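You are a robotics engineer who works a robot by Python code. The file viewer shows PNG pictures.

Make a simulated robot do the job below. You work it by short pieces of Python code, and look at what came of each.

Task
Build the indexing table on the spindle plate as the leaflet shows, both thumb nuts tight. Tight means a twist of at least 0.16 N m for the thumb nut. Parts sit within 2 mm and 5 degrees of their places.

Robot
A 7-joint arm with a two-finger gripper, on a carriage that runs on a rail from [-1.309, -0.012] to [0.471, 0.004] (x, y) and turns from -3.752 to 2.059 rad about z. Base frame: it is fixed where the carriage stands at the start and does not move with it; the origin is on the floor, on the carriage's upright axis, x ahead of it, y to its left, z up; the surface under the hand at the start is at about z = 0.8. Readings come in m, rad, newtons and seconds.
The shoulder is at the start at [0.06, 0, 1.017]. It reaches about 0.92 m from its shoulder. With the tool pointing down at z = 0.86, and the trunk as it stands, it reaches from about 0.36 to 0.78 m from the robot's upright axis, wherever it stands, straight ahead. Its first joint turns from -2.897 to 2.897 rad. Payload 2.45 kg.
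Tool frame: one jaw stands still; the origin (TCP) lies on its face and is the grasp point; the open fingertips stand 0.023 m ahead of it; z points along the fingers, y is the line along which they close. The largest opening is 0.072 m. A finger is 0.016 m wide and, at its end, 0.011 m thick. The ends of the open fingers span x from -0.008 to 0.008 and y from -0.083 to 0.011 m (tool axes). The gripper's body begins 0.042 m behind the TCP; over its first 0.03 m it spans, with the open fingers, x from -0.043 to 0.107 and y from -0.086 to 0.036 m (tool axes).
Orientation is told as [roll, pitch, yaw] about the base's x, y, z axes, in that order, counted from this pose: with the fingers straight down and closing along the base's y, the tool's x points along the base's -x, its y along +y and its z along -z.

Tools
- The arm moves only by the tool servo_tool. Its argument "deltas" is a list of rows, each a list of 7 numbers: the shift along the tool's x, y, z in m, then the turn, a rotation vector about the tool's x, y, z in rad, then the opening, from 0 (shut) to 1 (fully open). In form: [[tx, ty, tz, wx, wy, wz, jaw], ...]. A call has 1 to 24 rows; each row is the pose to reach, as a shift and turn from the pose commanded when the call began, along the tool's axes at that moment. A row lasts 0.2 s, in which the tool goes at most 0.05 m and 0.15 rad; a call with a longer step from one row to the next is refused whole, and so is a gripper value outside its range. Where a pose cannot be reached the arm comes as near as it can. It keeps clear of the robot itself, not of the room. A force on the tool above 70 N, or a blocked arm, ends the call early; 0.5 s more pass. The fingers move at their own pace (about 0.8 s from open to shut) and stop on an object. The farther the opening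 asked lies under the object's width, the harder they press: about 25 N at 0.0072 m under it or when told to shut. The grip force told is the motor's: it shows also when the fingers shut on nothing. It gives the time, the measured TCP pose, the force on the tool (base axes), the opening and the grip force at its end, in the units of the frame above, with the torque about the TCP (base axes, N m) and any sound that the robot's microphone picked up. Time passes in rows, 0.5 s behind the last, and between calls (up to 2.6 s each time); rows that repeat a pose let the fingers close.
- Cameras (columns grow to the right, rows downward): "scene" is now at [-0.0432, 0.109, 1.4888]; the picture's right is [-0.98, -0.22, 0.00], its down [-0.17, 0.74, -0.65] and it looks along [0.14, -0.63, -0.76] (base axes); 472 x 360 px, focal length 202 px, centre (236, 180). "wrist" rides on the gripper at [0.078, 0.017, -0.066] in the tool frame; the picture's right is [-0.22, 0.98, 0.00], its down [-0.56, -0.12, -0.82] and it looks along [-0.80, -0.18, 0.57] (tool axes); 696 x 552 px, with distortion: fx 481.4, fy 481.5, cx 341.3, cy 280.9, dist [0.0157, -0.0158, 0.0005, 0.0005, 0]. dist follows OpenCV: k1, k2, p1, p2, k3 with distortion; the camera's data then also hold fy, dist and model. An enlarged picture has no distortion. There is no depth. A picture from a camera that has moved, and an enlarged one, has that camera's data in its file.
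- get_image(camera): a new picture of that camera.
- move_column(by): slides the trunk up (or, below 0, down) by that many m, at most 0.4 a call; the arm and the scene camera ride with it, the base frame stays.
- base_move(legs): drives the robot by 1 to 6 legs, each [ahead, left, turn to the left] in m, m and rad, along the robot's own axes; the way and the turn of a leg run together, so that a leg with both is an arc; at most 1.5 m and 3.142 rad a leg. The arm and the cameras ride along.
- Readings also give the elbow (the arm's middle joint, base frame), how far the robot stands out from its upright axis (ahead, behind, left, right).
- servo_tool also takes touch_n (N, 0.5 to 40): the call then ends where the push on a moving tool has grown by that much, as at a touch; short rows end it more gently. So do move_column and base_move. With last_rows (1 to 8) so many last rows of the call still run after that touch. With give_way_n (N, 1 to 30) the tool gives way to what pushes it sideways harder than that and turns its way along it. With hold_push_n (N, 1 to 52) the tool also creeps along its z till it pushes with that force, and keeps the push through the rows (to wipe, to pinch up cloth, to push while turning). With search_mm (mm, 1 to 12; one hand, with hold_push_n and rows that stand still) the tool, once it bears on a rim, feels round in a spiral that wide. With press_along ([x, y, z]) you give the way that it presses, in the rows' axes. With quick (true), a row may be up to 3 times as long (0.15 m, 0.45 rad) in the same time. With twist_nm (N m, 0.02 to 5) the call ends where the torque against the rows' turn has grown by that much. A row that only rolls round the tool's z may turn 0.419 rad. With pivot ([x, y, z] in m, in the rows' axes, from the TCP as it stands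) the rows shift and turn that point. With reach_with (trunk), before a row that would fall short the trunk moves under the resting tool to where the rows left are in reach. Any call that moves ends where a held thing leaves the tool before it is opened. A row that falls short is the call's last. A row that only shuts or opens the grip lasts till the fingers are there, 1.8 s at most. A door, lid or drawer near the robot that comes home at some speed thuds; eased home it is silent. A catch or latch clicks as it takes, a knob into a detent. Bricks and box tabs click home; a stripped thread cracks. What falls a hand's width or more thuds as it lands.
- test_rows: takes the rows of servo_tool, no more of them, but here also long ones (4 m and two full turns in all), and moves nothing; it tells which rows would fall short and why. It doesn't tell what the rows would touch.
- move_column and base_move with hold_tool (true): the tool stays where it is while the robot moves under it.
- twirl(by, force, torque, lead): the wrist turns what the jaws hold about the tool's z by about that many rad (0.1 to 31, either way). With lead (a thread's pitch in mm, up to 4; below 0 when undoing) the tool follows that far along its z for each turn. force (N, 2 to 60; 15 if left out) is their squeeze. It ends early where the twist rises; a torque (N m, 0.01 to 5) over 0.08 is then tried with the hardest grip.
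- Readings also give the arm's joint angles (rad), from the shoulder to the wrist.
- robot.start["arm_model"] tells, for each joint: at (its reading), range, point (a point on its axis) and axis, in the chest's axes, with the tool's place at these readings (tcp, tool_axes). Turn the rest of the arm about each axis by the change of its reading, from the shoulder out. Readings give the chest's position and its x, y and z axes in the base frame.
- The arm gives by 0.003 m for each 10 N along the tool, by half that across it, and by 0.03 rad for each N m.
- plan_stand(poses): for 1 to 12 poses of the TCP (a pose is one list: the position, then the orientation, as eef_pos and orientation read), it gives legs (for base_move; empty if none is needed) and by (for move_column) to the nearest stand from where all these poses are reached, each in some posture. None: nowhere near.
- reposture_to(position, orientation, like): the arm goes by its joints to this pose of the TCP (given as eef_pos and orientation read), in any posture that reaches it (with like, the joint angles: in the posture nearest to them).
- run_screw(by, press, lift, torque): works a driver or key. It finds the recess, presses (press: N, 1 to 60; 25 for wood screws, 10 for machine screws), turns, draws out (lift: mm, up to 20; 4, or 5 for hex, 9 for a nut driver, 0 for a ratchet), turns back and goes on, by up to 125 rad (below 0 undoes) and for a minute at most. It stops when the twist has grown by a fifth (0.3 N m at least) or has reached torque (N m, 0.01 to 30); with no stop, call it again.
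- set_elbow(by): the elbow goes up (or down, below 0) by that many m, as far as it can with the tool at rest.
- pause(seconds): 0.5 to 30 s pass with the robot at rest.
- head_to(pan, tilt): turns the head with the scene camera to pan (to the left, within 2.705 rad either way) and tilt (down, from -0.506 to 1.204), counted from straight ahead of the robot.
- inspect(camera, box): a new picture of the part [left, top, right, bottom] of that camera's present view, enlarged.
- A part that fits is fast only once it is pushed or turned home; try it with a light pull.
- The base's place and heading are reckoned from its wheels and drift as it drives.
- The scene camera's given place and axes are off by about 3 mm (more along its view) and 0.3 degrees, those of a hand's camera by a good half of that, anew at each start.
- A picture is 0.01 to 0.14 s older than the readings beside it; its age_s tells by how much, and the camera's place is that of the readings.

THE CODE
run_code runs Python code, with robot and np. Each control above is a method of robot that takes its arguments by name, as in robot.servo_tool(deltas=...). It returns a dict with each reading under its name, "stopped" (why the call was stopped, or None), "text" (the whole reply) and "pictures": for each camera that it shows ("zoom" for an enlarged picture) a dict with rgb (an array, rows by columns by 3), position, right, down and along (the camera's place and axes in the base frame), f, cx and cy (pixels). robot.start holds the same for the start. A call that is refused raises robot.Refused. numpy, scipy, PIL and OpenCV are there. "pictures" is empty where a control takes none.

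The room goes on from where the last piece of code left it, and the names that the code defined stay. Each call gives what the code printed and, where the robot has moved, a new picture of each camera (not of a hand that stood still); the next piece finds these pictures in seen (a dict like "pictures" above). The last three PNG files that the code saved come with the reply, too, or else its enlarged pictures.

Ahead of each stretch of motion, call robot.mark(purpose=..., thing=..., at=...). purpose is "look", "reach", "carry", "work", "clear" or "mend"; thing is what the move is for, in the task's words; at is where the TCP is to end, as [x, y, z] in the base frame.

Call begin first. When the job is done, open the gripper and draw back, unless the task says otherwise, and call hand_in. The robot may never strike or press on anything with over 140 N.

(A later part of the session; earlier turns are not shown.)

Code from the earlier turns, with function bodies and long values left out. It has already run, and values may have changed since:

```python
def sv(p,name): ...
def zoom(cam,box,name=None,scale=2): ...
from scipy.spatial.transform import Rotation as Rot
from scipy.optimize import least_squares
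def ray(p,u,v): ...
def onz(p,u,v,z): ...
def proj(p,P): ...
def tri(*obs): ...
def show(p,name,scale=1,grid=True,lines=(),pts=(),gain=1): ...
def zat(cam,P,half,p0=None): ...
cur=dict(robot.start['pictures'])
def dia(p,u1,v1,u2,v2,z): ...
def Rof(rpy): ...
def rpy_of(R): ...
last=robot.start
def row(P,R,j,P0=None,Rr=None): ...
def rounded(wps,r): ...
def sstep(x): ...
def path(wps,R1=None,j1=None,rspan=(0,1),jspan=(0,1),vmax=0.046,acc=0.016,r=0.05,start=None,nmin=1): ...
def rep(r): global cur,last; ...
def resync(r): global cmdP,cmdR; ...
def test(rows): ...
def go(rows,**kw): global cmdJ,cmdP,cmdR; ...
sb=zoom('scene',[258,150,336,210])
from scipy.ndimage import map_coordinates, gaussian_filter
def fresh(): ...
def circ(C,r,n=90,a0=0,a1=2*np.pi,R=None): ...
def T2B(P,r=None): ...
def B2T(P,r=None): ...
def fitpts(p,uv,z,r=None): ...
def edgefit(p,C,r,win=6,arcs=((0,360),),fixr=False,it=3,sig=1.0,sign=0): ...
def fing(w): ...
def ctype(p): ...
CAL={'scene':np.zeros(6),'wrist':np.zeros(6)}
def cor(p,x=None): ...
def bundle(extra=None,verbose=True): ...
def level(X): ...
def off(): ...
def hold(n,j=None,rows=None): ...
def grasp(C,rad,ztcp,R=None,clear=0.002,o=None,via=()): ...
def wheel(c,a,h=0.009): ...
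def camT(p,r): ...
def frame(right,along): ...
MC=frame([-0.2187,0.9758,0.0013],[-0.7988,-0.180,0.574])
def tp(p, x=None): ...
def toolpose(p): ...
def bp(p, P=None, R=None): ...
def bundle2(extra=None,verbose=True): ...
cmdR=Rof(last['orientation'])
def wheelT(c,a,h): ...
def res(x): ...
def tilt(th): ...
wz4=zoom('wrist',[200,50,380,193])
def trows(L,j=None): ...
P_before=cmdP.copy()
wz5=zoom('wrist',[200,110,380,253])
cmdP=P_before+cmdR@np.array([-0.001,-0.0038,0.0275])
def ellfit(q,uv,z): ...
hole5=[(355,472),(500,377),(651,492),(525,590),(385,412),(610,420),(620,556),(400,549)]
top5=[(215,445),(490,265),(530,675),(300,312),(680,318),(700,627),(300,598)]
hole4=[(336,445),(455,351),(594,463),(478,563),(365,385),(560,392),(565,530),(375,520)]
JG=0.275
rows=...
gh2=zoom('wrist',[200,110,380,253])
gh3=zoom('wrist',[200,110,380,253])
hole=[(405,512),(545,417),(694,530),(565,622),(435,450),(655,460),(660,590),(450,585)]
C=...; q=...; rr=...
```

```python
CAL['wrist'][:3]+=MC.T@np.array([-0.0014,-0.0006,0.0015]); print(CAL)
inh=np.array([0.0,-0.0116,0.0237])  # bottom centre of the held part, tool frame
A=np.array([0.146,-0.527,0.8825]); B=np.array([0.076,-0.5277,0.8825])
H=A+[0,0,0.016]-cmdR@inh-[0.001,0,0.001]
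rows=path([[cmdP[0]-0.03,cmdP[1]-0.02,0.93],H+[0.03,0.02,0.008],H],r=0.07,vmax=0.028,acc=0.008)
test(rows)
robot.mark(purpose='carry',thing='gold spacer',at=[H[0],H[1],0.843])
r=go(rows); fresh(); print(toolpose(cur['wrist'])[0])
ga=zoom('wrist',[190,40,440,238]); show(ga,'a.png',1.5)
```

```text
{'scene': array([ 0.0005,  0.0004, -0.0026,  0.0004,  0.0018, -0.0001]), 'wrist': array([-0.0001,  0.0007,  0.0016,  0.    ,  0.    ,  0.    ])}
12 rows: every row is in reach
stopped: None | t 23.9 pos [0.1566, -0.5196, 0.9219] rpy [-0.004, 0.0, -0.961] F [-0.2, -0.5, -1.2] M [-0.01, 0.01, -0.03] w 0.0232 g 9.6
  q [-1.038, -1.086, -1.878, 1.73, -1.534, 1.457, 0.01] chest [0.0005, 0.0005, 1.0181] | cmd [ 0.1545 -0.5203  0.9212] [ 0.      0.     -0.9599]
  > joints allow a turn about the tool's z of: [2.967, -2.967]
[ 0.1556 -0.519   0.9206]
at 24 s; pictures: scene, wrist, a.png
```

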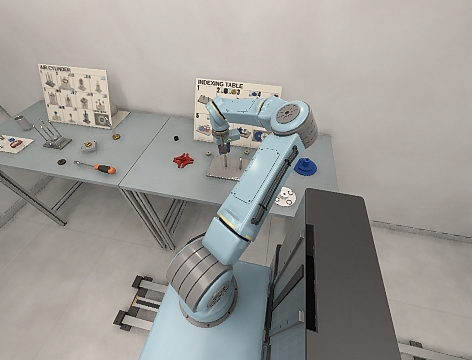

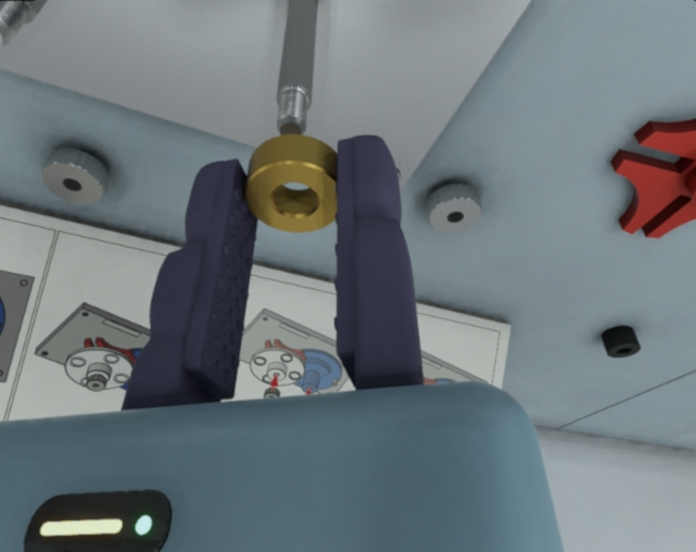

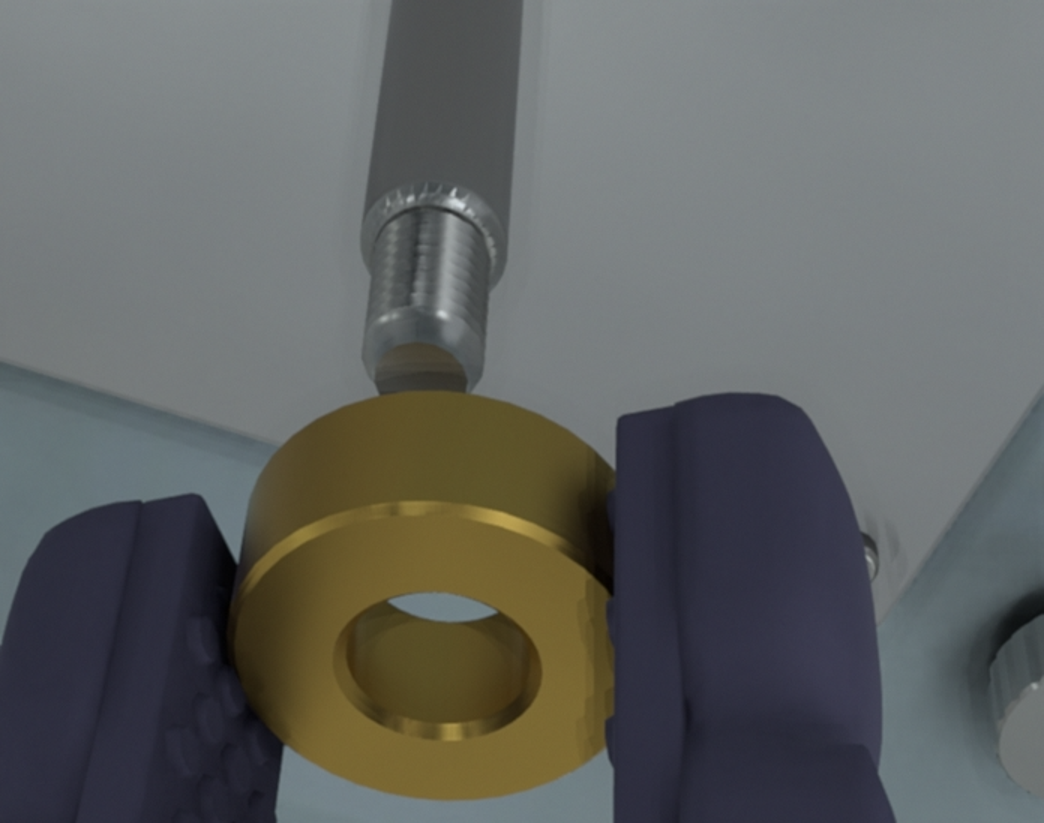

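```python
gb=zoom('wrist',[205,0,385,143]); q=tp(gb); show(gb,'a.png',1.5,gain=1.3)
def cyl_edges(q,rows_v,u0,half):
    img=gaussian_filter(np.asarray(q['rgb']).astype(float).mean(2),0.8); out=[]
    for v in rows_v:
        uc=u0(v); pr=np.gradient(img[v-2:v+3].mean(0))
        a=int(uc-half*1.35); b=int(uc-half*0.65); i=a+np.argmin(pr[a:b]); dl=0.5*(pr[i-1]-pr[i+1])/(pr[i-1]-2*pr[i]+pr[i+1])
        a=int(uc+half*0.65); b=int(uc+half*1.35); j=a+np.argmax(pr[a:b]); dr=0.5*(pr[j-1]-pr[j+1])/(pr[j-1]-2*pr[j]+pr[j+1])
        out.append((v+.5,i+dl+.5,j+dr+.5))
    return np.array(out)
E=cyl_edges(q,range(20,320,20),lambda v:(303-205)*3.86-(v/3.86)*0.085,58); print(E)
def cylfit(q,E,rad=0.005,ax=np.array([0,0,1.])):
    def res(x):
        out=[]
        for v,ul,ur in E:
            for u,s in ((ul,1),(ur,-1)):
                o,d=ray(q,u,v); n=np.cross(ax,d); n/=np.linalg.norm(n); out.append(abs((np.r_[x,0.04]-o)@n)-rad)
        return np.array(out)*1e3
    s=least_squares(res,[0,-0.0116],x_scale=.001,loss='soft_l1',f_scale=0.03); return s.x,np.abs(s.fun).mean()
print(cylfit(q,E))
q2=tp(ga)
for z in (0.036,0.038,0.040,0.042): print(z,onz(q2,421/1.5,378/1.5,z))
hole=[(333,660),(432,592),(543,675),(448,740),(360,612),(512,617),(520,716),(365,712)]
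print(edgefit(q2,*ellfit(q2,hole,0.0137)[:2],win=3))
```

```text
[[ 20.5    322.1445 434.9598]
 [ 40.5    319.6233 433.6345]
 [ 60.5    316.9318 432.3146]
 [ 80.5    314.2915 430.9821]
 [100.5    311.6606 429.704 ]
 [120.5    309.0984 428.4829]
 [140.5    306.3588 427.0791]
 [160.5    303.6239 425.8576]
 [180.5    301.0439 424.5719]
 [200.5    298.3661 423.3192]
 [220.5    295.6207 422.0685]
 [240.5    300.4374 420.7131]
 [260.5    295.9954 419.5219]
 [280.5    299.0562 418.2458]
 [300.5    296.1308 417.0094]]
(array([-0.0012, -0.0147]), np.float64(0.10020694032093375))
0.036 [ 0.0028 -0.0132  0.036 ]
0.038 [ 0.0014 -0.0138  0.038 ]
0.04 [-0.0001 -0.0144  0.04  ]
0.042 [-0.0015 -0.015   0.042 ]
(array([ 0.0001, -0.0117,  0.0137]), np.float64(0.005766983344006898), np.float64(1.9347605236421598e-05))
at 24 s; pictures: a.png
```

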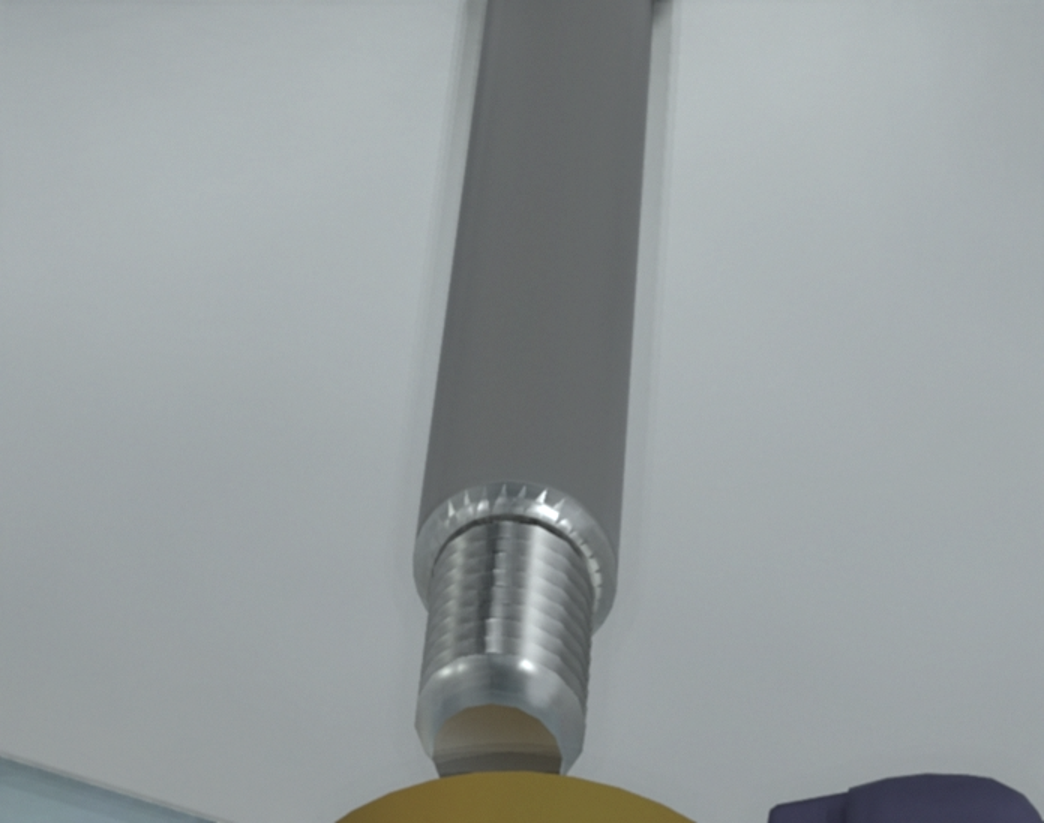

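```python
CAL['wrist'][:3]-=2*MC.T@np.array([-0.0014,-0.0006,0.0015]); print(CAL)
q=tp(gb); q2=tp(ga)
print('bore',edgefit(q2,*ellfit(q2,hole,0.0137)[:2],win=3))
def cylfit(q,E,rad=0.005,ax=None,z0=0.04):
    def res(x):
        a=np.array([x[2],x[3],1.]) if ax is None else ax; out=[]
        for v,ul,ur in E:
            for u in (ul,ur):
                o,d=ray(q,u,v); n=np.cross(a,d); n/=np.linalg.norm(n); out.append(abs((np.r_[x[:2],z0]-o)@n)-rad)
        return np.r_[np.array(out)*1e3,x[2:]*1.0]
    s=least_squares(res,[0,-0.0116,0,0],x_scale=.001,loss='soft_l1',f_scale=0.03); return s.x,np.abs(s.fun).mean()
print(cylfit(q,E[:11]))
print('tool axes tilt',Rof(last['orientation']).T@[0,0,-1],toolpose(gb)[1].T@[0,0,-1])
for z in (0.038,0.039,0.040,0.042):
    print(z,onz(q2,421/1.5,378/1.5,z), ellfit(q,[(433,750),(445,720),(490,704),(535,718),(560,750),(562,768)],z)[:2])
for z in (0.053,0.054,0.055,0.056,0.057):
    print(z,ellfit(q,[(414,560),(425,520),(465,487),(510,480),(560,497),(600,535),(616,585),(605,620)],z)[:2])
qs=zat('scene',A,39); show(cor(qs),'b.png',2,pts=[A,B,T2B([0,-0.0116,0.0137])])
```

```text
{'scene': array([ 0.0005,  0.0004, -0.0026,  0.0004,  0.0018, -0.0001]), 'wrist': array([ 0.0005,  0.0014, -0.0026,  0.    ,  0.    ,  0.    ])}
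bore (array([-0.    , -0.0115,  0.0137]), np.float64(0.005986247821252987), np.float64(1.9961352998451413e-05))
(array([ 0.0013, -0.0137,  0.0091,  0.0052]), np.float64(0.003762458207197139))
tool axes tilt [0.    0.004 1.   ] [-0.0001  0.003   1.    ]
0.038 [ 0.002  -0.0135  0.038 ] (array([ 0.0017, -0.0136,  0.038 ]), np.float64(0.00298554275982069))
0.039 [ 0.0013 -0.0138  0.039 ] (array([ 0.001 , -0.0139,  0.039 ]), np.float64(0.003013634095903026))
0.04 [ 0.0005 -0.0141  0.04  ] (array([ 0.0003, -0.0142,  0.04  ]), np.float64(0.0030417252880057303))
0.042 [-0.0009 -0.0146  0.042 ] (array([-0.0012, -0.0147,  0.042 ]), np.float64(0.0030979074317405795))
0.053 (array([ 0.0012, -0.0138,  0.053 ]), np.float64(0.00502719437715299))
0.054 (array([ 0.0005, -0.0141,  0.054 ]), np.float64(0.005068764961179645))
0.055 (array([-0.0001, -0.0144,  0.055 ]), np.float64(0.005110335215893732))
0.056 (array([-0.0007, -0.0146,  0.056 ]), np.float64(0.005151908488569874))
0.057 (array([-0.0014, -0.0149,  0.057 ]), np.float64(0.005193485114833836))
at 24 s; pictures: b.png
```

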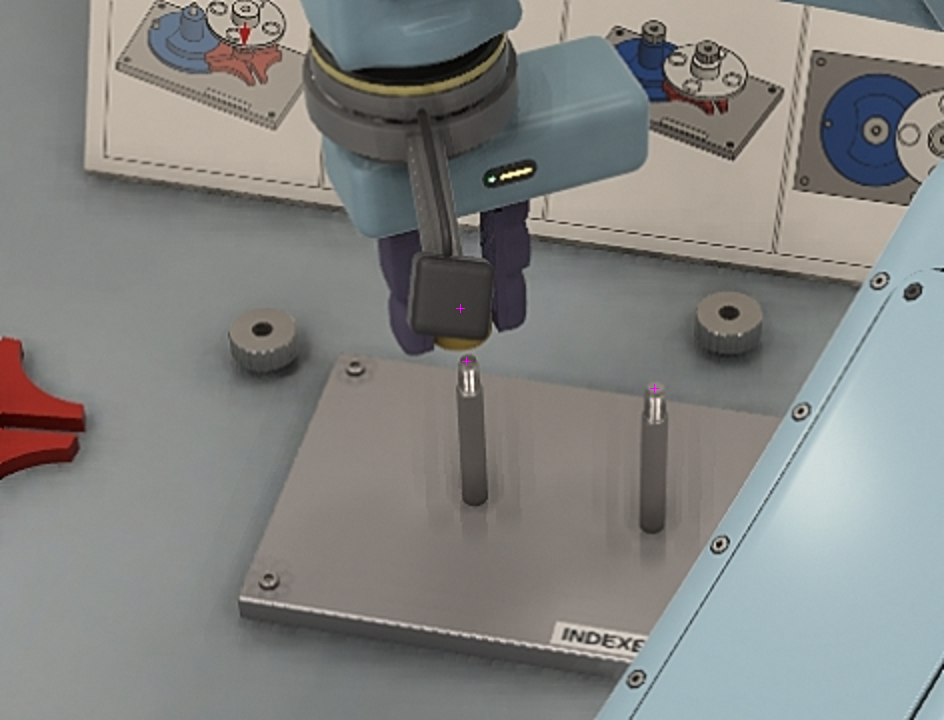

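```python
def slide(dx,dy,zs,tx=0.0,ty=0.0,ramp=0.008):
    return trows([(dx*min(1,z/ramp)+tx*z,dy*min(1,z/ramp)+ty*z,z) for z in zs])
def go_t(rows,**kw):
    # with a touch stop the commanded pose stays on the rows' line
    global cmdP
    P0=cmdP.copy(); z0=last['eef_pos'][2]; r=go(rows,**kw)
    if r['stopped'] and 'on the row' in r['stopped']:
        zs=np.array([P0[2]]+[x[0][2] for x in rows]); z=P0[2]+r['eef_pos'][2]-z0
        PP=np.array([P0]+[x[0] for x in rows]); o=np.argsort(zs)
        cmdP=np.array([np.interp(z,zs[o],PP[o,0]),np.interp(z,zs[o],PP[o,1]),z])
    return r
rows=slide(0.0013,-0.0023,list(np.arange(0.004,0.0791,0.005)),tx=0.001,ty=0.002)
robot.mark(purpose='carry',thing='gold spacer',at=rows[-1][0].tolist())
r=go_t(rows,touch_n=6); fresh(); print(toolpose(cur['wrist'])[0])
gc=zoom('wrist',[170,90,440,304]); show(gc,'a.png',1.5)
```

```text
stopped: stopped in row 8: the force on the tool changed by as much as was asked; the commanded pose now lies on the row's line, as far along as the tool got | t 26.1 pos [0.155, -0.519, 0.8941] rpy [-0.004, 0.0, -0.961] F [0.5, -0.2, -0.5] M [0.02, -0.03, 0.04] w 0.0232 g 9.8
  q [-1.045, -1.126, -1.911, 1.745, -1.566, 1.41, 0.051] chest [0.0005, 0.0004, 1.0181] | cmd [ 0.155  -0.519   0.8941] [ 0.      0.     -0.9599]
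  > joints allow a turn about the tool's z of: [2.967, -2.967]
  > stopped in row 8: the force on the tool changed by as much as was asked; the commanded pose now lies on the row's line, as far along as the tool got
[ 0.1555 -0.5207  0.8929]
at 26 s; pictures: scene, wrist, a.png
```

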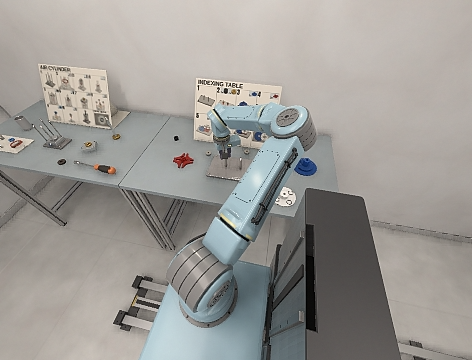

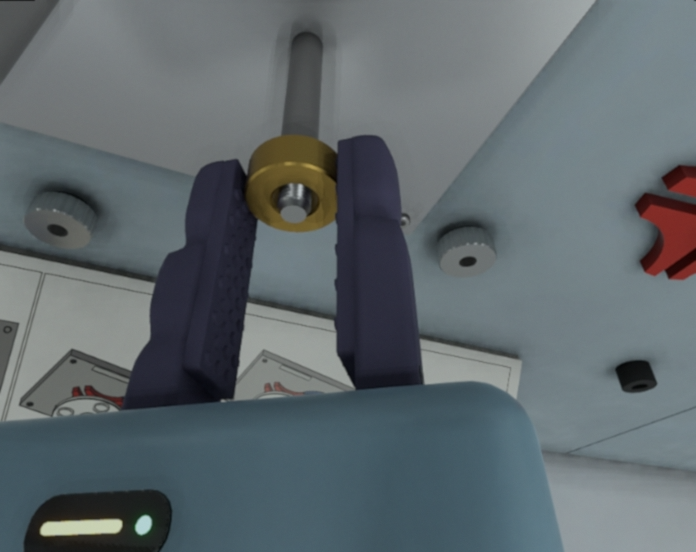

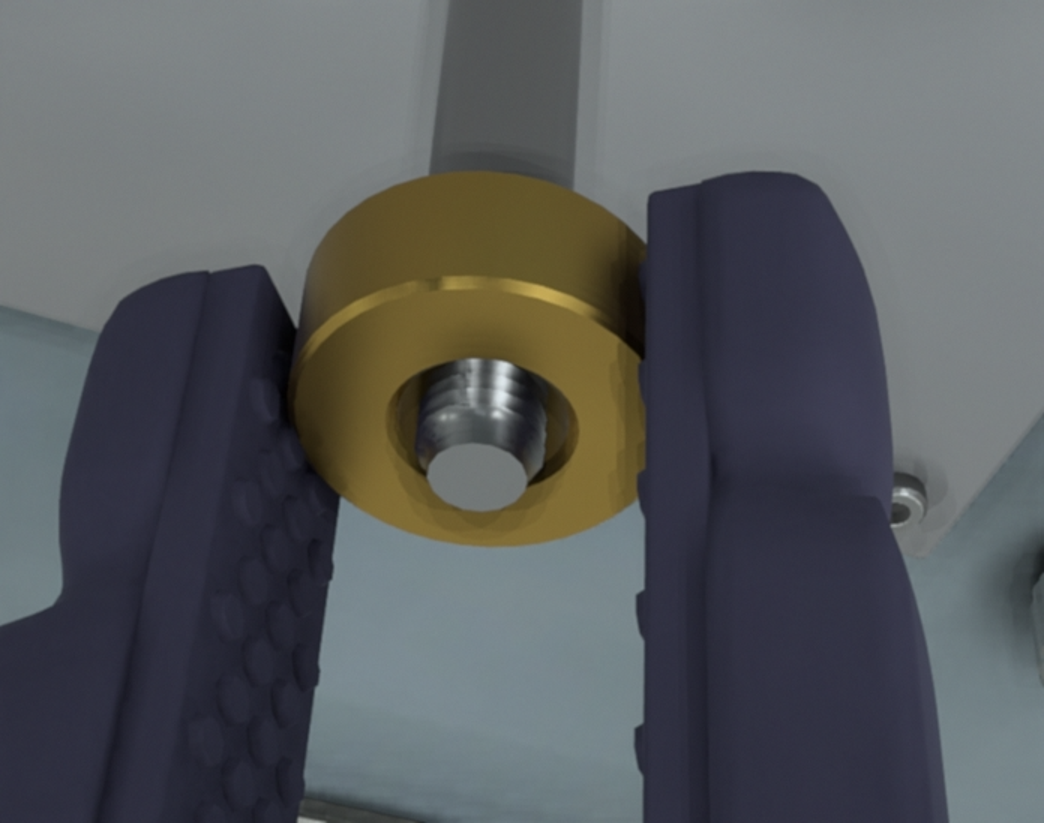

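```python
print(cmdP)
gd=zoom('wrist',[205,10,385,153]); q=tp(gd); q2=tp(gc)
E=cyl_edges(q,range(170,470,25),lambda v:(307-205)*3.86-(v/3.86-25)*0.07,60); print(E[[0,-1]])
print(cylfit(q,E,z0=0.024))
tipuv=[(426,472),(440,450),(478,443),(515,455),(528,482),(515,503),(480,512),(442,500)]
for z in (0.010,0.011,0.012): print(z,edgefit(q2,*ellfit(q2,tipuv,z)[:2],win=2))
hole=[(386,412),(405,380),(570,400),(579,432),(562,466),(400,452)]
print(ellfit(q2,hole,0.0137))
for z in (0.081,0.082,0.083,0.084): print('base',z,ellfit(q,[(505,175),(530,135),(590,118),(650,140),(680,185)],z)[:2])
show(gd,'a.png',1.5,gain=1.3)
```

```text
[ 0.1519 -0.5205  0.8934]
[[170.5    327.71   467.2744]
 [445.5    309.631  440.6268]]
(array([-0.0159, -0.0164,  0.3927,  0.1234]), np.float64(0.2546988446045778))
0.01 (array([-0.0006, -0.0118,  0.01  ]), np.float64(0.003040501441927112), np.float64(2.2029841604273917e-05))
0.011 (array([-0.0016, -0.0122,  0.011 ]), np.float64(0.003079191010620027), np.float64(2.2336758158953123e-05))
0.012 (array([-0.0026, -0.0126,  0.012 ]), np.float64(0.0031180597875728375), np.float64(2.2606648212796692e-05))
(array([ 0.0001, -0.0114,  0.0137]), np.float64(0.005946332335417392), np.float64(2.486031367734086e-05))
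base 0.081 (array([ 0.0007, -0.0112,  0.081 ]), np.float64(0.005054147306268588))
base 0.082 (array([ 0.0002, -0.0114,  0.082 ]), np.float64(0.00508798986378261))
base 0.083 (array([-0.0003, -0.0116,  0.083 ]), np.float64(0.005121832567504196))
base 0.084 (array([-0.0009, -0.0117,  0.084 ]), np.float64(0.005155674321007755))
at 26 s; pictures: a.png
```

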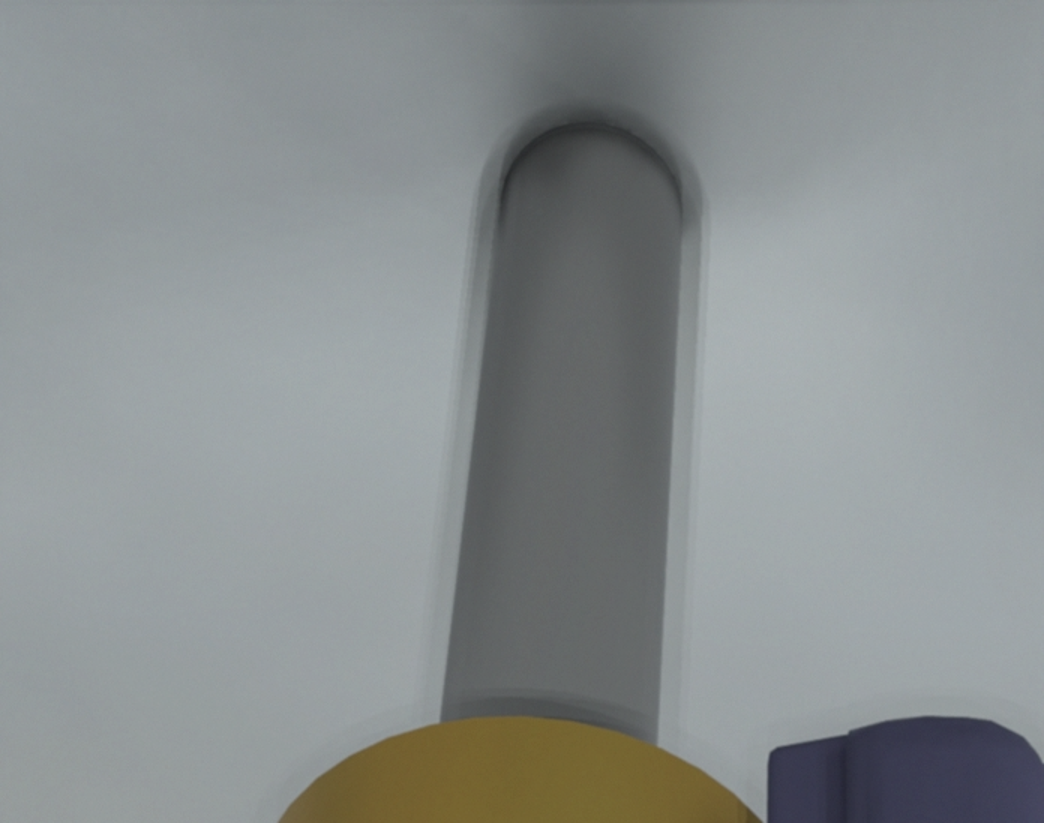

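```python
def cyl_edges2(q,a,b,n=12,w=7,sc=1.5):
    img=gaussian_filter(np.asarray(q['rgb']).astype(float).mean(2),0.8); out=[]
    a=np.array(a)/sc; b=np.array(b)/sc
    for t in np.linspace(0,1,n):
        v,ul,ur=a*(1-t)+b*t; v=int(v); pr=np.abs(np.gradient(img[v-1:v+2].mean(0))); rowv=[v+.5]
        for u in (ul,ur):
            i=int(u-w)+np.argmax(pr[int(u-w):int(u+w)]); rowv.append(i+.5+0.5*(pr[i-1]-pr[i+1])/(pr[i-1]-2*pr[i]+pr[i+1]))
        out.append(rowv)
    return np.array(out)
E=cyl_edges2(q,(260,494,681),(680,445,659),w=5); print(E[[0,-1]])
print(cylfit(q,E,z0=0.024)); print(cylfit(q,E,z0=0.024,ax=np.array([0,0.003,1])))
E0=cyl_edges(tp(gb),range(20,230,20),lambda v:(303-205)*3.86-(v/3.86)*0.085,58)
print(cylfit(tp(gb),E0,z0=0.053,ax=np.array([0,0.003,1])))
```

```text
[[173.5    327.4355 454.1608]
 [453.5    296.3148 440.3868]]
(array([ 0.0002, -0.0115,  0.0192,  0.009 ]), np.float64(0.015100227751222571))
(array([ 0.0007, -0.0113,  0.    ,  0.    ]), np.float64(0.016029237883047835))
(array([ 0.0017, -0.0136,  0.    ,  0.    ]), np.float64(0.012170206369428026))
at 26 s; pictures: none, as the robot has not moved
```

```python
rows=slide(0.0005,0.0001,[0.0005,0.002,0.004,0.007]+list(np.arange(0.011,0.047,0.005))+[0.049],tx=0.002,ty=0.003,ramp=0.0005)
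robot.mark(purpose='carry',thing='gold spacer',at=rows[-1][0].tolist())
r=go_t(rows,touch_n=9); fresh(); print(toolpose(cur['wrist'])[0],cmdP)
```

```text
stopped: None | t 29.0 pos [0.1543, -0.5208, 0.8433] rpy [-0.004, 0.002, -0.961] F [0.8, 1.8, 0.3] M [0.06, 0.0, 0.01] w 0.0225 g 9.9
  q [-1.065, -1.199, -1.97, 1.756, -1.623, 1.34, 0.113] chest [0.0005, 0.0006, 1.0181] | cmd [ 0.1518 -0.5199  0.8444] [ 0.      0.     -0.9599]
  > joints allow a turn about the tool's z of: [2.967, -2.967]
[ 0.1552 -0.5204  0.8434] [ 0.1518 -0.5199  0.8444]
at 29 s; pictures: scene, wrist
```

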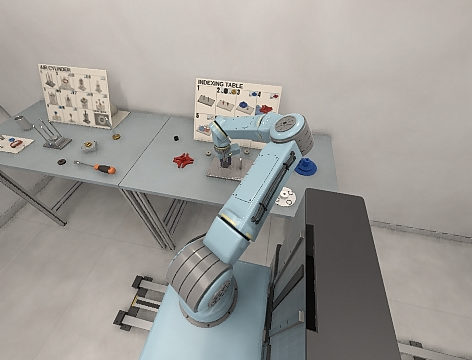

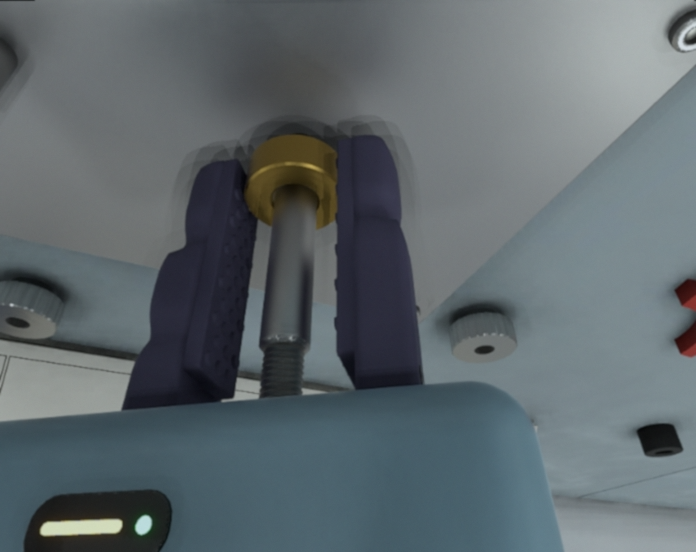

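```python
qs=cor(sb)
bl_disc=[(421,190),(440,130),(520,98),(690,160),(712,225),(680,280),(590,300),(480,275)]
print('blue disc',fitpts(qs,np.array(bl_disc)/2,0.806)); bc=fitpts(qs,np.array(bl_disc)/2,0.806)[0]
for z in (0.84,0.845,0.848,0.85): print(z,onz(qs,594/2,118/2,z))
pin=onz(qs,442/2,160/2,0.806); print('pin',pin,np.degrees(np.arctan2(*(pin-bc)[1::-1])),np.linalg.norm(pin-bc))
wh=[(169,535),(200,470),(290,441),(400,475),(459,570),(430,645),(340,674),(225,635)]
print('white disc',fitpts(qs,np.array(wh)/2,0.812)); wc=fitpts(qs,np.array(wh)/2,0.812)[0]
for z in (0.82,0.825,0.83): print(z,onz(qs,321/2,524/2,z))
pk=np.array([onz(qs,u/2,v/2,0.812) for u,v in ((252,477),(397,511),(379,626),(229,589))]); print(pk.mean(0),np.degrees(np.arctan2(*(pk-pk.mean(0)).T[1::-1])))
yw=-0.96
poses=[[0.47,-0.67,0.824,0,0,yw],[0.47,-0.67,0.88,0,0,yw],[0.37,-0.52,0.84,0,0,-0.6],[0.155,-0.52,0.97,0,0,yw],[0.085,-0.52,0.84,0,0,yw],[bc[0],bc[1],0.84,0,0,yw],[bc[0],bc[1],0.93,0,0,yw],[wc[0],wc[1],0.84,0,0,yw],[0.08,-0.645,0.825,0,0,yw],[0.265,-0.59,0.825,0,0,yw]]
print(robot.plan_stand(poses=poses)['text'])
rows=trows([(0,0.001,0,0.45),(0,0.002,0,0.55),(0,0.002,-0.002,0.55)])
rows+=path([rows[-1][0]+[0,0,0.075],rows[-1][0]+[0.01,0,0.12]],start=rows[-1],acc=0.012,r=0.02)
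robot.mark(purpose='clear',thing='gold spacer',at=rows[-1][0].tolist())
r=go(rows); fresh()
```

```text
blue disc (array([-0.2169, -0.6139,  0.806 ]), np.float64(0.05628643664360216), np.float64(8.157146793849948e-05))
0.84 [-0.2192 -0.6234  0.84  ]
0.845 [-0.2179 -0.6177  0.845 ]
0.848 [-0.217  -0.6143  0.848 ]
0.85 [-0.2165 -0.6121  0.85  ]
pin [-0.1689 -0.6237  0.806 ] -11.49562804977376 0.04897962346781566
white disc (array([-0.1309, -0.4126,  0.812 ]), np.float64(0.04944456968691103), np.float64(8.33258624120363e-05))
0.82 [-0.1317 -0.4194  0.82  ]
0.825 [-0.131  -0.4155  0.825 ]
0.83 [-0.1304 -0.4115  0.83  ]
[-0.1311 -0.4141  0.812 ] [ -49.0804 -139.6413  130.7764   40.2978]
legs: [[0.1409, 0.0013, 0.0], [0.0, 0.0, -1.047]]
by: 0.0
stopped: None | t 31.2 pos [0.1629, -0.5192, 0.9672] rpy [-0.004, 0.002, -0.961] F [-0.2, -0.3, 0.1] M [-0.02, 0.02, 0.0] w 0.0399 g 0.0
  q [-1.042, -1.016, -1.841, 1.691, -1.473, 1.522, -0.052] chest [0.0005, 0.0005, 1.0185] | cmd [ 0.1634 -0.5188  0.9664] [ 0.      0.     -0.9599]
  > joints allow a turn about the tool's z of: [3.316, -2.967]
at 31 s; pictures: scene, wrist
```

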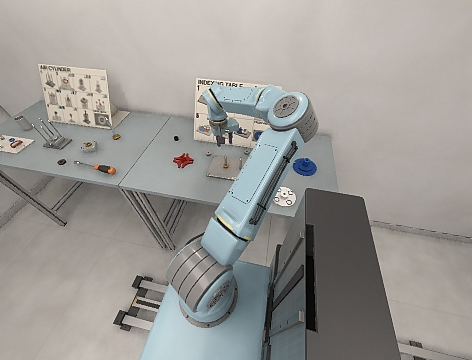

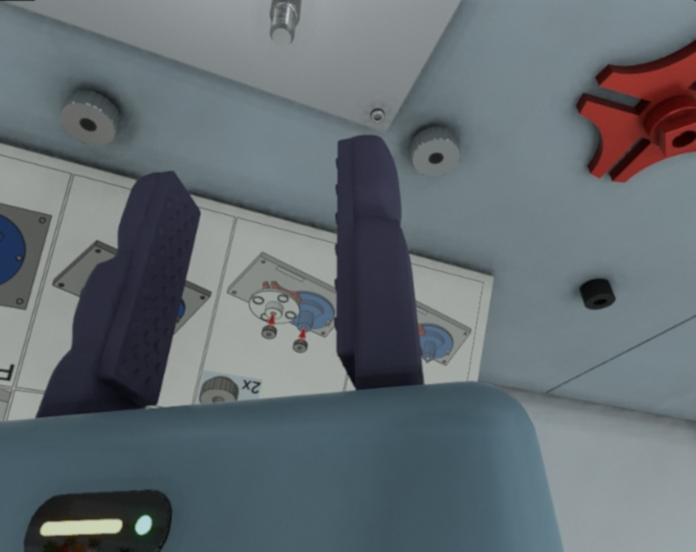

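```python
qs=zat('scene',A-[0,0,0.05],39); show(qs,'a.png',2)
wl=zoom('wrist',[0,170,330,432]); show(wl,'b.png',1.5)
wn=dict(cur['wrist']); wnb=zoom('wrist',[530,240,660,343]); wn1=zoom('wrist',[360,95,490,198]); wn2=zoom('wrist',[25,65,155,168])
def rel(P,yaw,x,h):
    Rz=Rot.from_euler('z',-h).as_matrix(); return Rz@(np.array(P)-[x,0,0]),Rof([0,0,yaw-h]),0.5
seq=[([0.47,-0.67,0.9],yw),([0.47,-0.67,0.824],yw),([0.47,-0.67,0.92],yw),([0.085,-0.52,0.93],yw),([0.085,-0.52,0.84],yw),([0.085,-0.52,0.93],yw),([-0.205,-0.605,0.93],yw),([-0.205,-0.605,0.84],yw),([-0.205,-0.605,0.96],yw),([0.155,-0.52,0.96],-0.75),([0.37,-0.52,0.84],-0.6),([0.076,-0.52,0.94],0),([-0.12,-0.40,0.84],-0.7),([0.076,-0.52,0.94],0)]
for x,h in ((0.14,-1.047),(0.14,-0.87),(0.12,-0.87),(0.14,-0.7),(0.12,-1.2)):
    try: print(x,h,robot.test_rows(deltas=[row(*rel(P,y_,x,h)) for P,y_ in seq])['text'])
    except robot.Refused as e: print(e)
```

```text
0.14 -1.047 every row is in reach
0.14 -0.87 every row is in reach
0.12 -0.87 every row is in reach
0.14 -0.7 every row is in reach
0.12 -1.2 would fall short: row 1, 2, 3 (row 1: joint 1, 2 at its end (1 is at the shoulder); short by 0.013 m and 0.017 rad; another posture of the arm reaches the last pose; with reach_with the robot looks for a place from which the rows are in reach)
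at 31 s; pictures: scene, wrist, a.png, b.png
```

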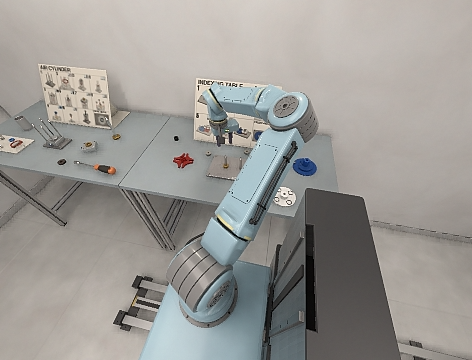

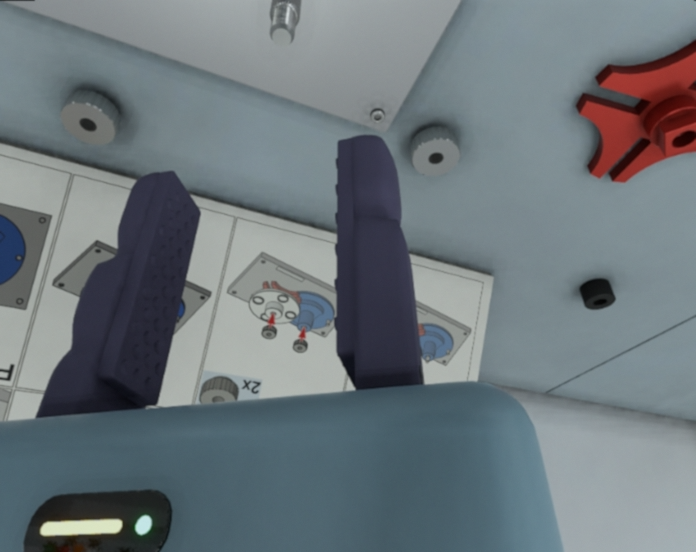

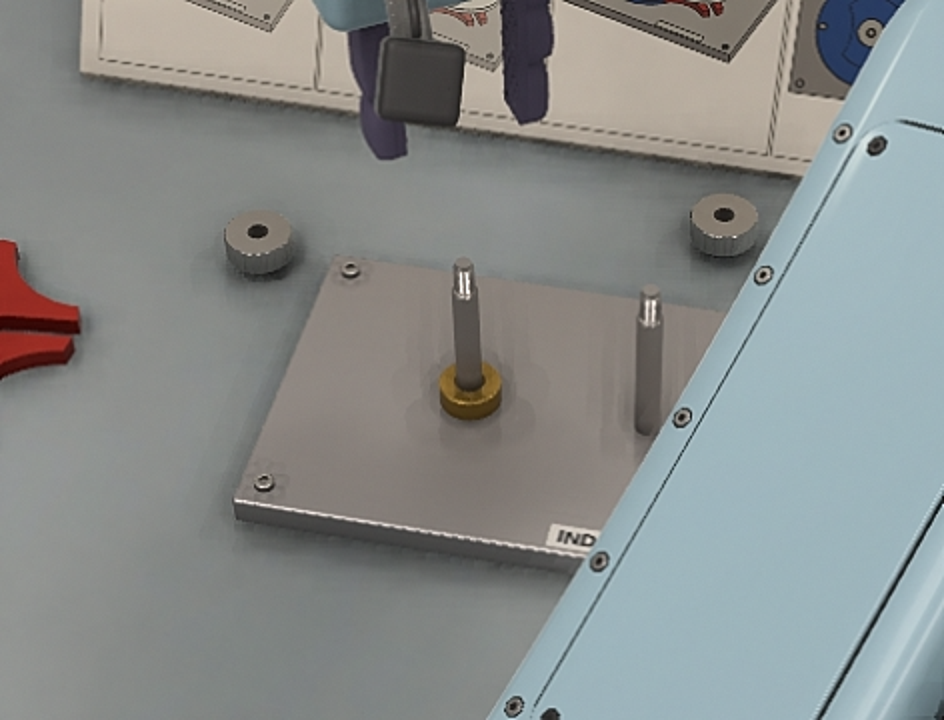

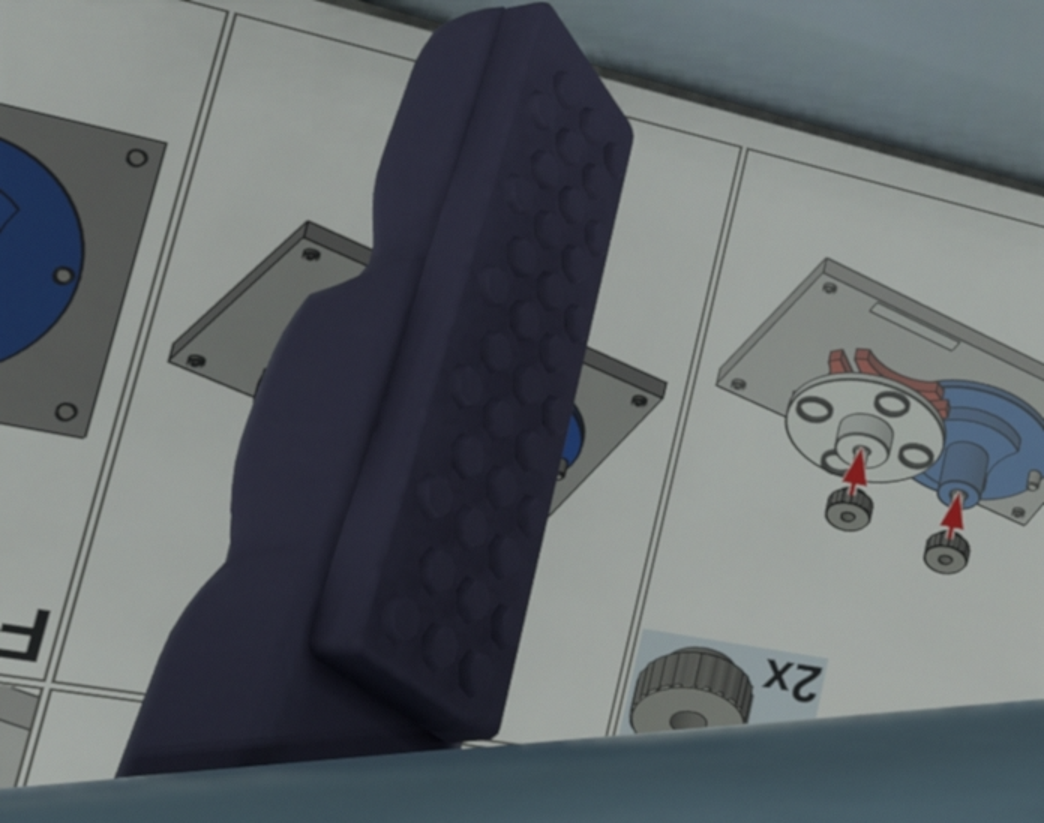

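```python
print(toolpose(cur['wrist'])[0])
black0=onz(bp(wnb),*proj(wnb,onz(cur['wrist'],598,302,0.816)),0.816); print(black0)
robot.mark(purpose='reach',thing='black spacer',at=[0.470,-0.670,0.826])
r=robot.base_move(legs=[[0.15,0.0014,0.0],[0.0,0.0,-0.8]],hold_tool=True); rep(r); fresh()
print(r['robot x, y, heading'],toolpose(cur['wrist'])[0],rpy_of(toolpose(cur['wrist'])[1]))
```

```text
[ 0.1647 -0.5192  0.9669]
[ 0.4626 -0.6784  0.816 ]
stopped: None | t 34.2 pos [0.1634, -0.5196, 0.9669] rpy [-0.003, 0.0, -0.957] F [0.4, 0.6, 1.2] M [0.01, -0.04, -0.01] w 0.0399 g 0.1
  q [-0.827, -0.997, -1.847, 1.726, -1.45, 1.494, -0.234] chest [0.1054, 0.0009, 1.0189] | cmd [ 0.1634 -0.5188  0.9664] [ 0.      0.     -0.9599]
  > cut short: leg 1
[0.1061, 0.0013, 0.002] [ 0.1647 -0.5189  0.967 ] [-0.0017  0.0005 -0.954 ]
at 34 s; pictures: scene, wrist
```

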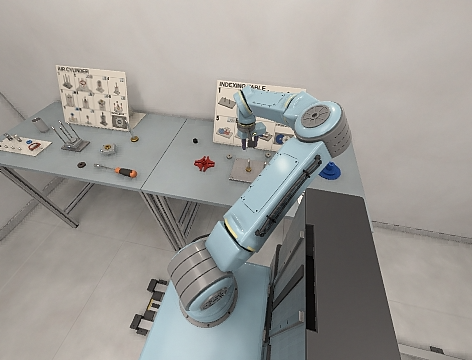

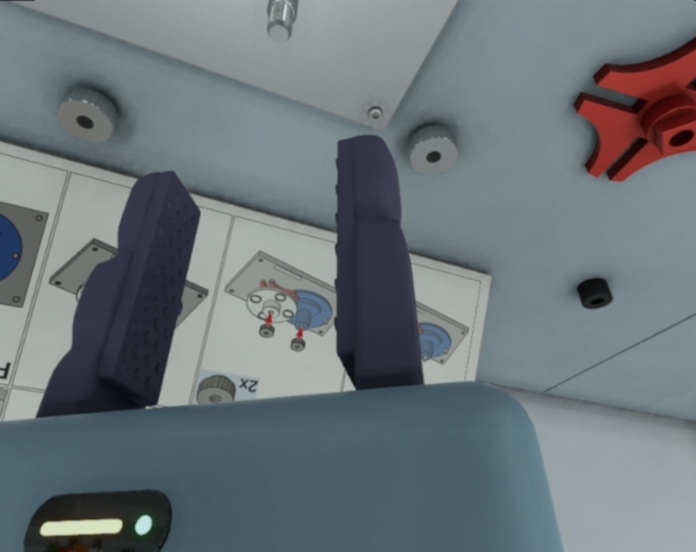

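```python
print(r['text'])
cmdP=np.array(r['eef_pos']); 
def rel(P,yaw,x,h):
    Rz=Rot.from_euler('z',-h).as_matrix(); return Rz@(np.array(P)-[x,0,0])+[0.1054,0,0],Rof([0,0,yaw-h]),0.5
for x,h in ((0.1054,-0.8),(0.1054,-0.95),(0.14,-0.8)):
    try: print(x,h,robot.test_rows(deltas=[row(*rel(P,y_,x,h)) for P,y_ in seq])['text'])
    except robot.Refused as e: print(e)
```

```text
time: 34.2
eef_pos: [0.1634, -0.5196, 0.9669]
orientation: [-0.003, 0.0, -0.957]
contact_force: [0.4, 0.6, 1.2]
moment: [0.01, -0.04, -0.01]
gripper_width: 0.0399
grip_force: 0.1
joint angles: [-0.827, -0.997, -1.847, 1.726, -1.45, 1.494, -0.234]
elbow: [-0.04, -0.2776, 1.2289]
trunk travel left (down, up): [-0.501, 0.089]
robot x, y, heading: [0.1061, 0.0013, 0.002]
stands out: [0.576, 1.626, 0.219, 0.583]
chest position: [0.1054, 0.0009, 1.0189]
chest axes: [[1.0, 0.0034, 0.0], [-0.0034, 1.0, 0.0], [0.0, 0.0, 1.0]]
head pan, tilt: [-1.351, 0.864]
cut short: leg 1
0.1054 -0.8 every row is in reach
0.1054 -0.95 every row is in reach
0.14 -0.8 every row is in reach
at 34 s; pictures: scene, wrist
```

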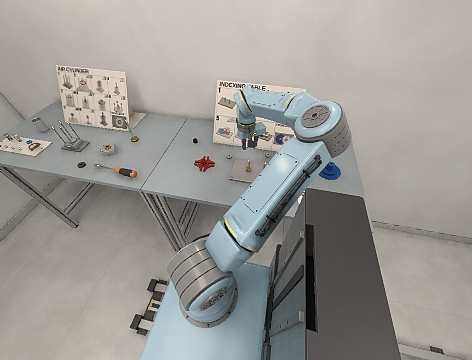

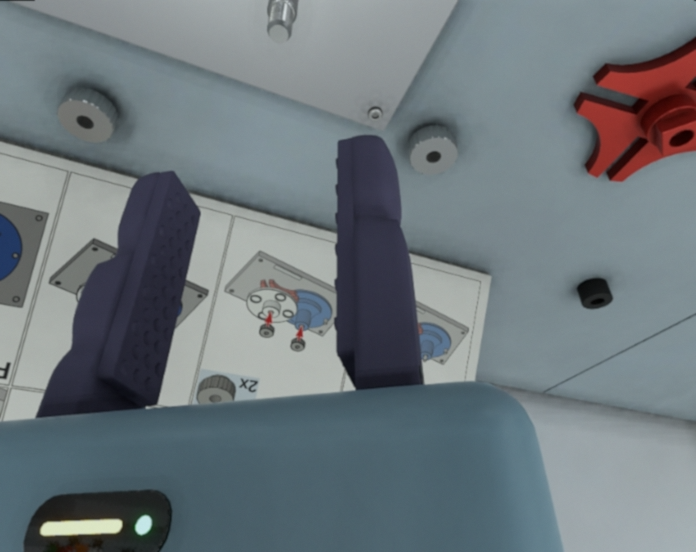

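```python
robot.mark(purpose='reach',thing='black spacer',at=[0.470,-0.670,0.826])
r=robot.base_move(legs=[[0.0,0.0,-0.85]],hold_tool=True); rep(r); fresh()
print(r['robot x, y, heading'],toolpose(cur['wrist'])[0],rpy_of(toolpose(cur['wrist'])[1]))
wnb2=zoom('wrist',[530,240,660,343]); show(wnb2,'a.png')
```

```text
stopped: None | t 41.6 pos [0.1551, -0.5196, 0.9669] rpy [0.0, 0.001, -0.976] F [0.0, 0.5, -0.6] M [0.03, 0.0, -0.02] w 0.0399 g 0.1
  q [-1.623, -0.993, -1.754, 1.895, -1.484, 1.478, -0.08] chest [0.1054, 0.0009, 1.019] | cmd [ 0.1634 -0.5196  0.9669] [ 0.      0.     -0.9599]
[0.1026, -0.0014, -0.866] [ 0.1555 -0.5201  0.9668] [-0.0005 -0.0008 -0.9743]
at 42 s; pictures: scene, wrist, a.png
```

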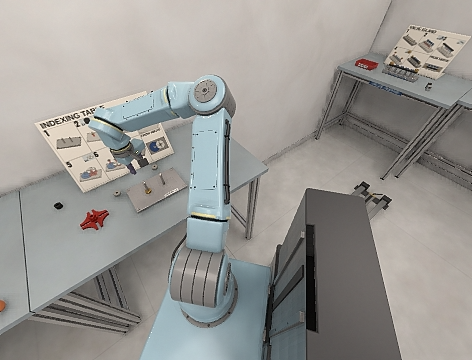

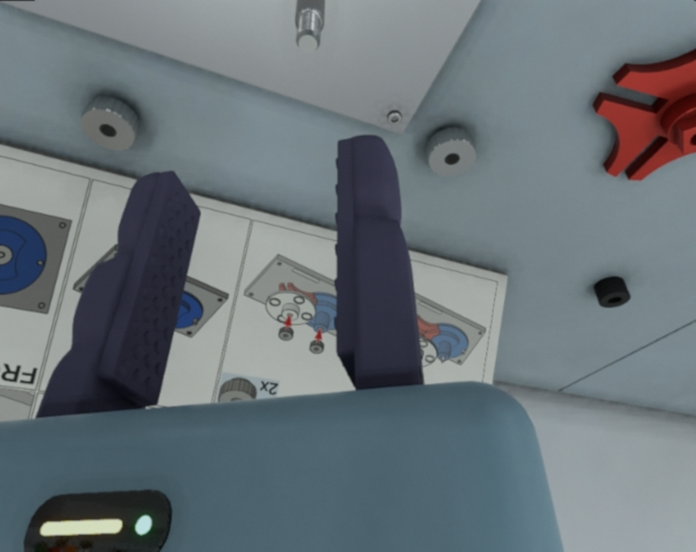

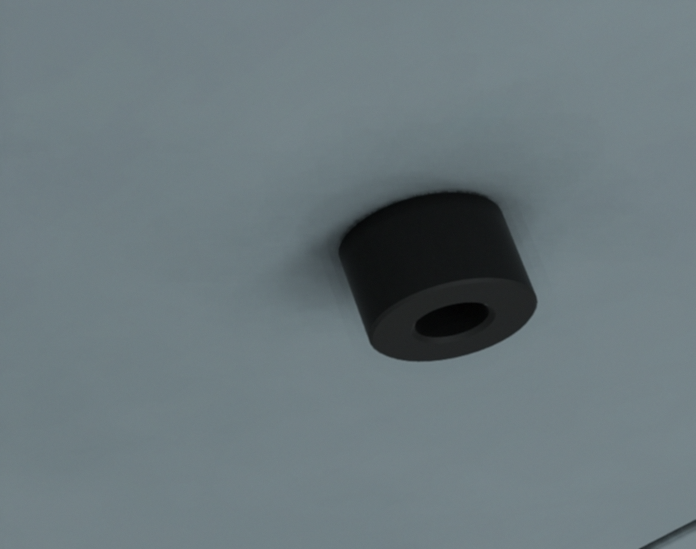

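```python
cmdP=0.5*(np.array(r['eef_pos'])+toolpose(cur['wrist'])[0]); cmdR=Rof([0,0,-0.975])
qw=bp(cur['wrist'])
print('tipA',onz(qw,308,43,0.8825),'nut1',onz(qw,452,159,0.815),'nut2',onz(qw,106,130,0.815),'scr',onz(qw,393.5,117,0.8135))
qo=bp(wn); print('before: tipA',onz(qo,282,37,0.8825),'nut1',onz(qo,436,158,0.815),'nut2',onz(qo,88,124,0.815),'scr',onz(qo,377,115,0.8135))
black=onz(bp(wnb2),453,320,0.816); print('black',black)
sN=zat('scene',[0.2,-0.55,0.82],60); sN2=zat('scene',black,39); show(cor(sN),'a.png',2,pts=[A,B]); show(cor(sN2),'b.png',2,pts=[black])
```

```text
tipA [ 0.1462 -0.5266  0.8825] nut1 [ 0.2552 -0.5977  0.815 ] nut2 [ 0.0673 -0.6503  0.815 ] scr [ 0.2111 -0.5854  0.8135]
before: tipA [ 0.147  -0.5271  0.8825] nut1 [ 0.2562 -0.5979  0.815 ] nut2 [ 0.0691 -0.6503  0.815 ] scr [ 0.2122 -0.5857  0.8135]
black [ 0.4628 -0.6773  0.816 ]
at 42 s; pictures: a.png, b.png
```

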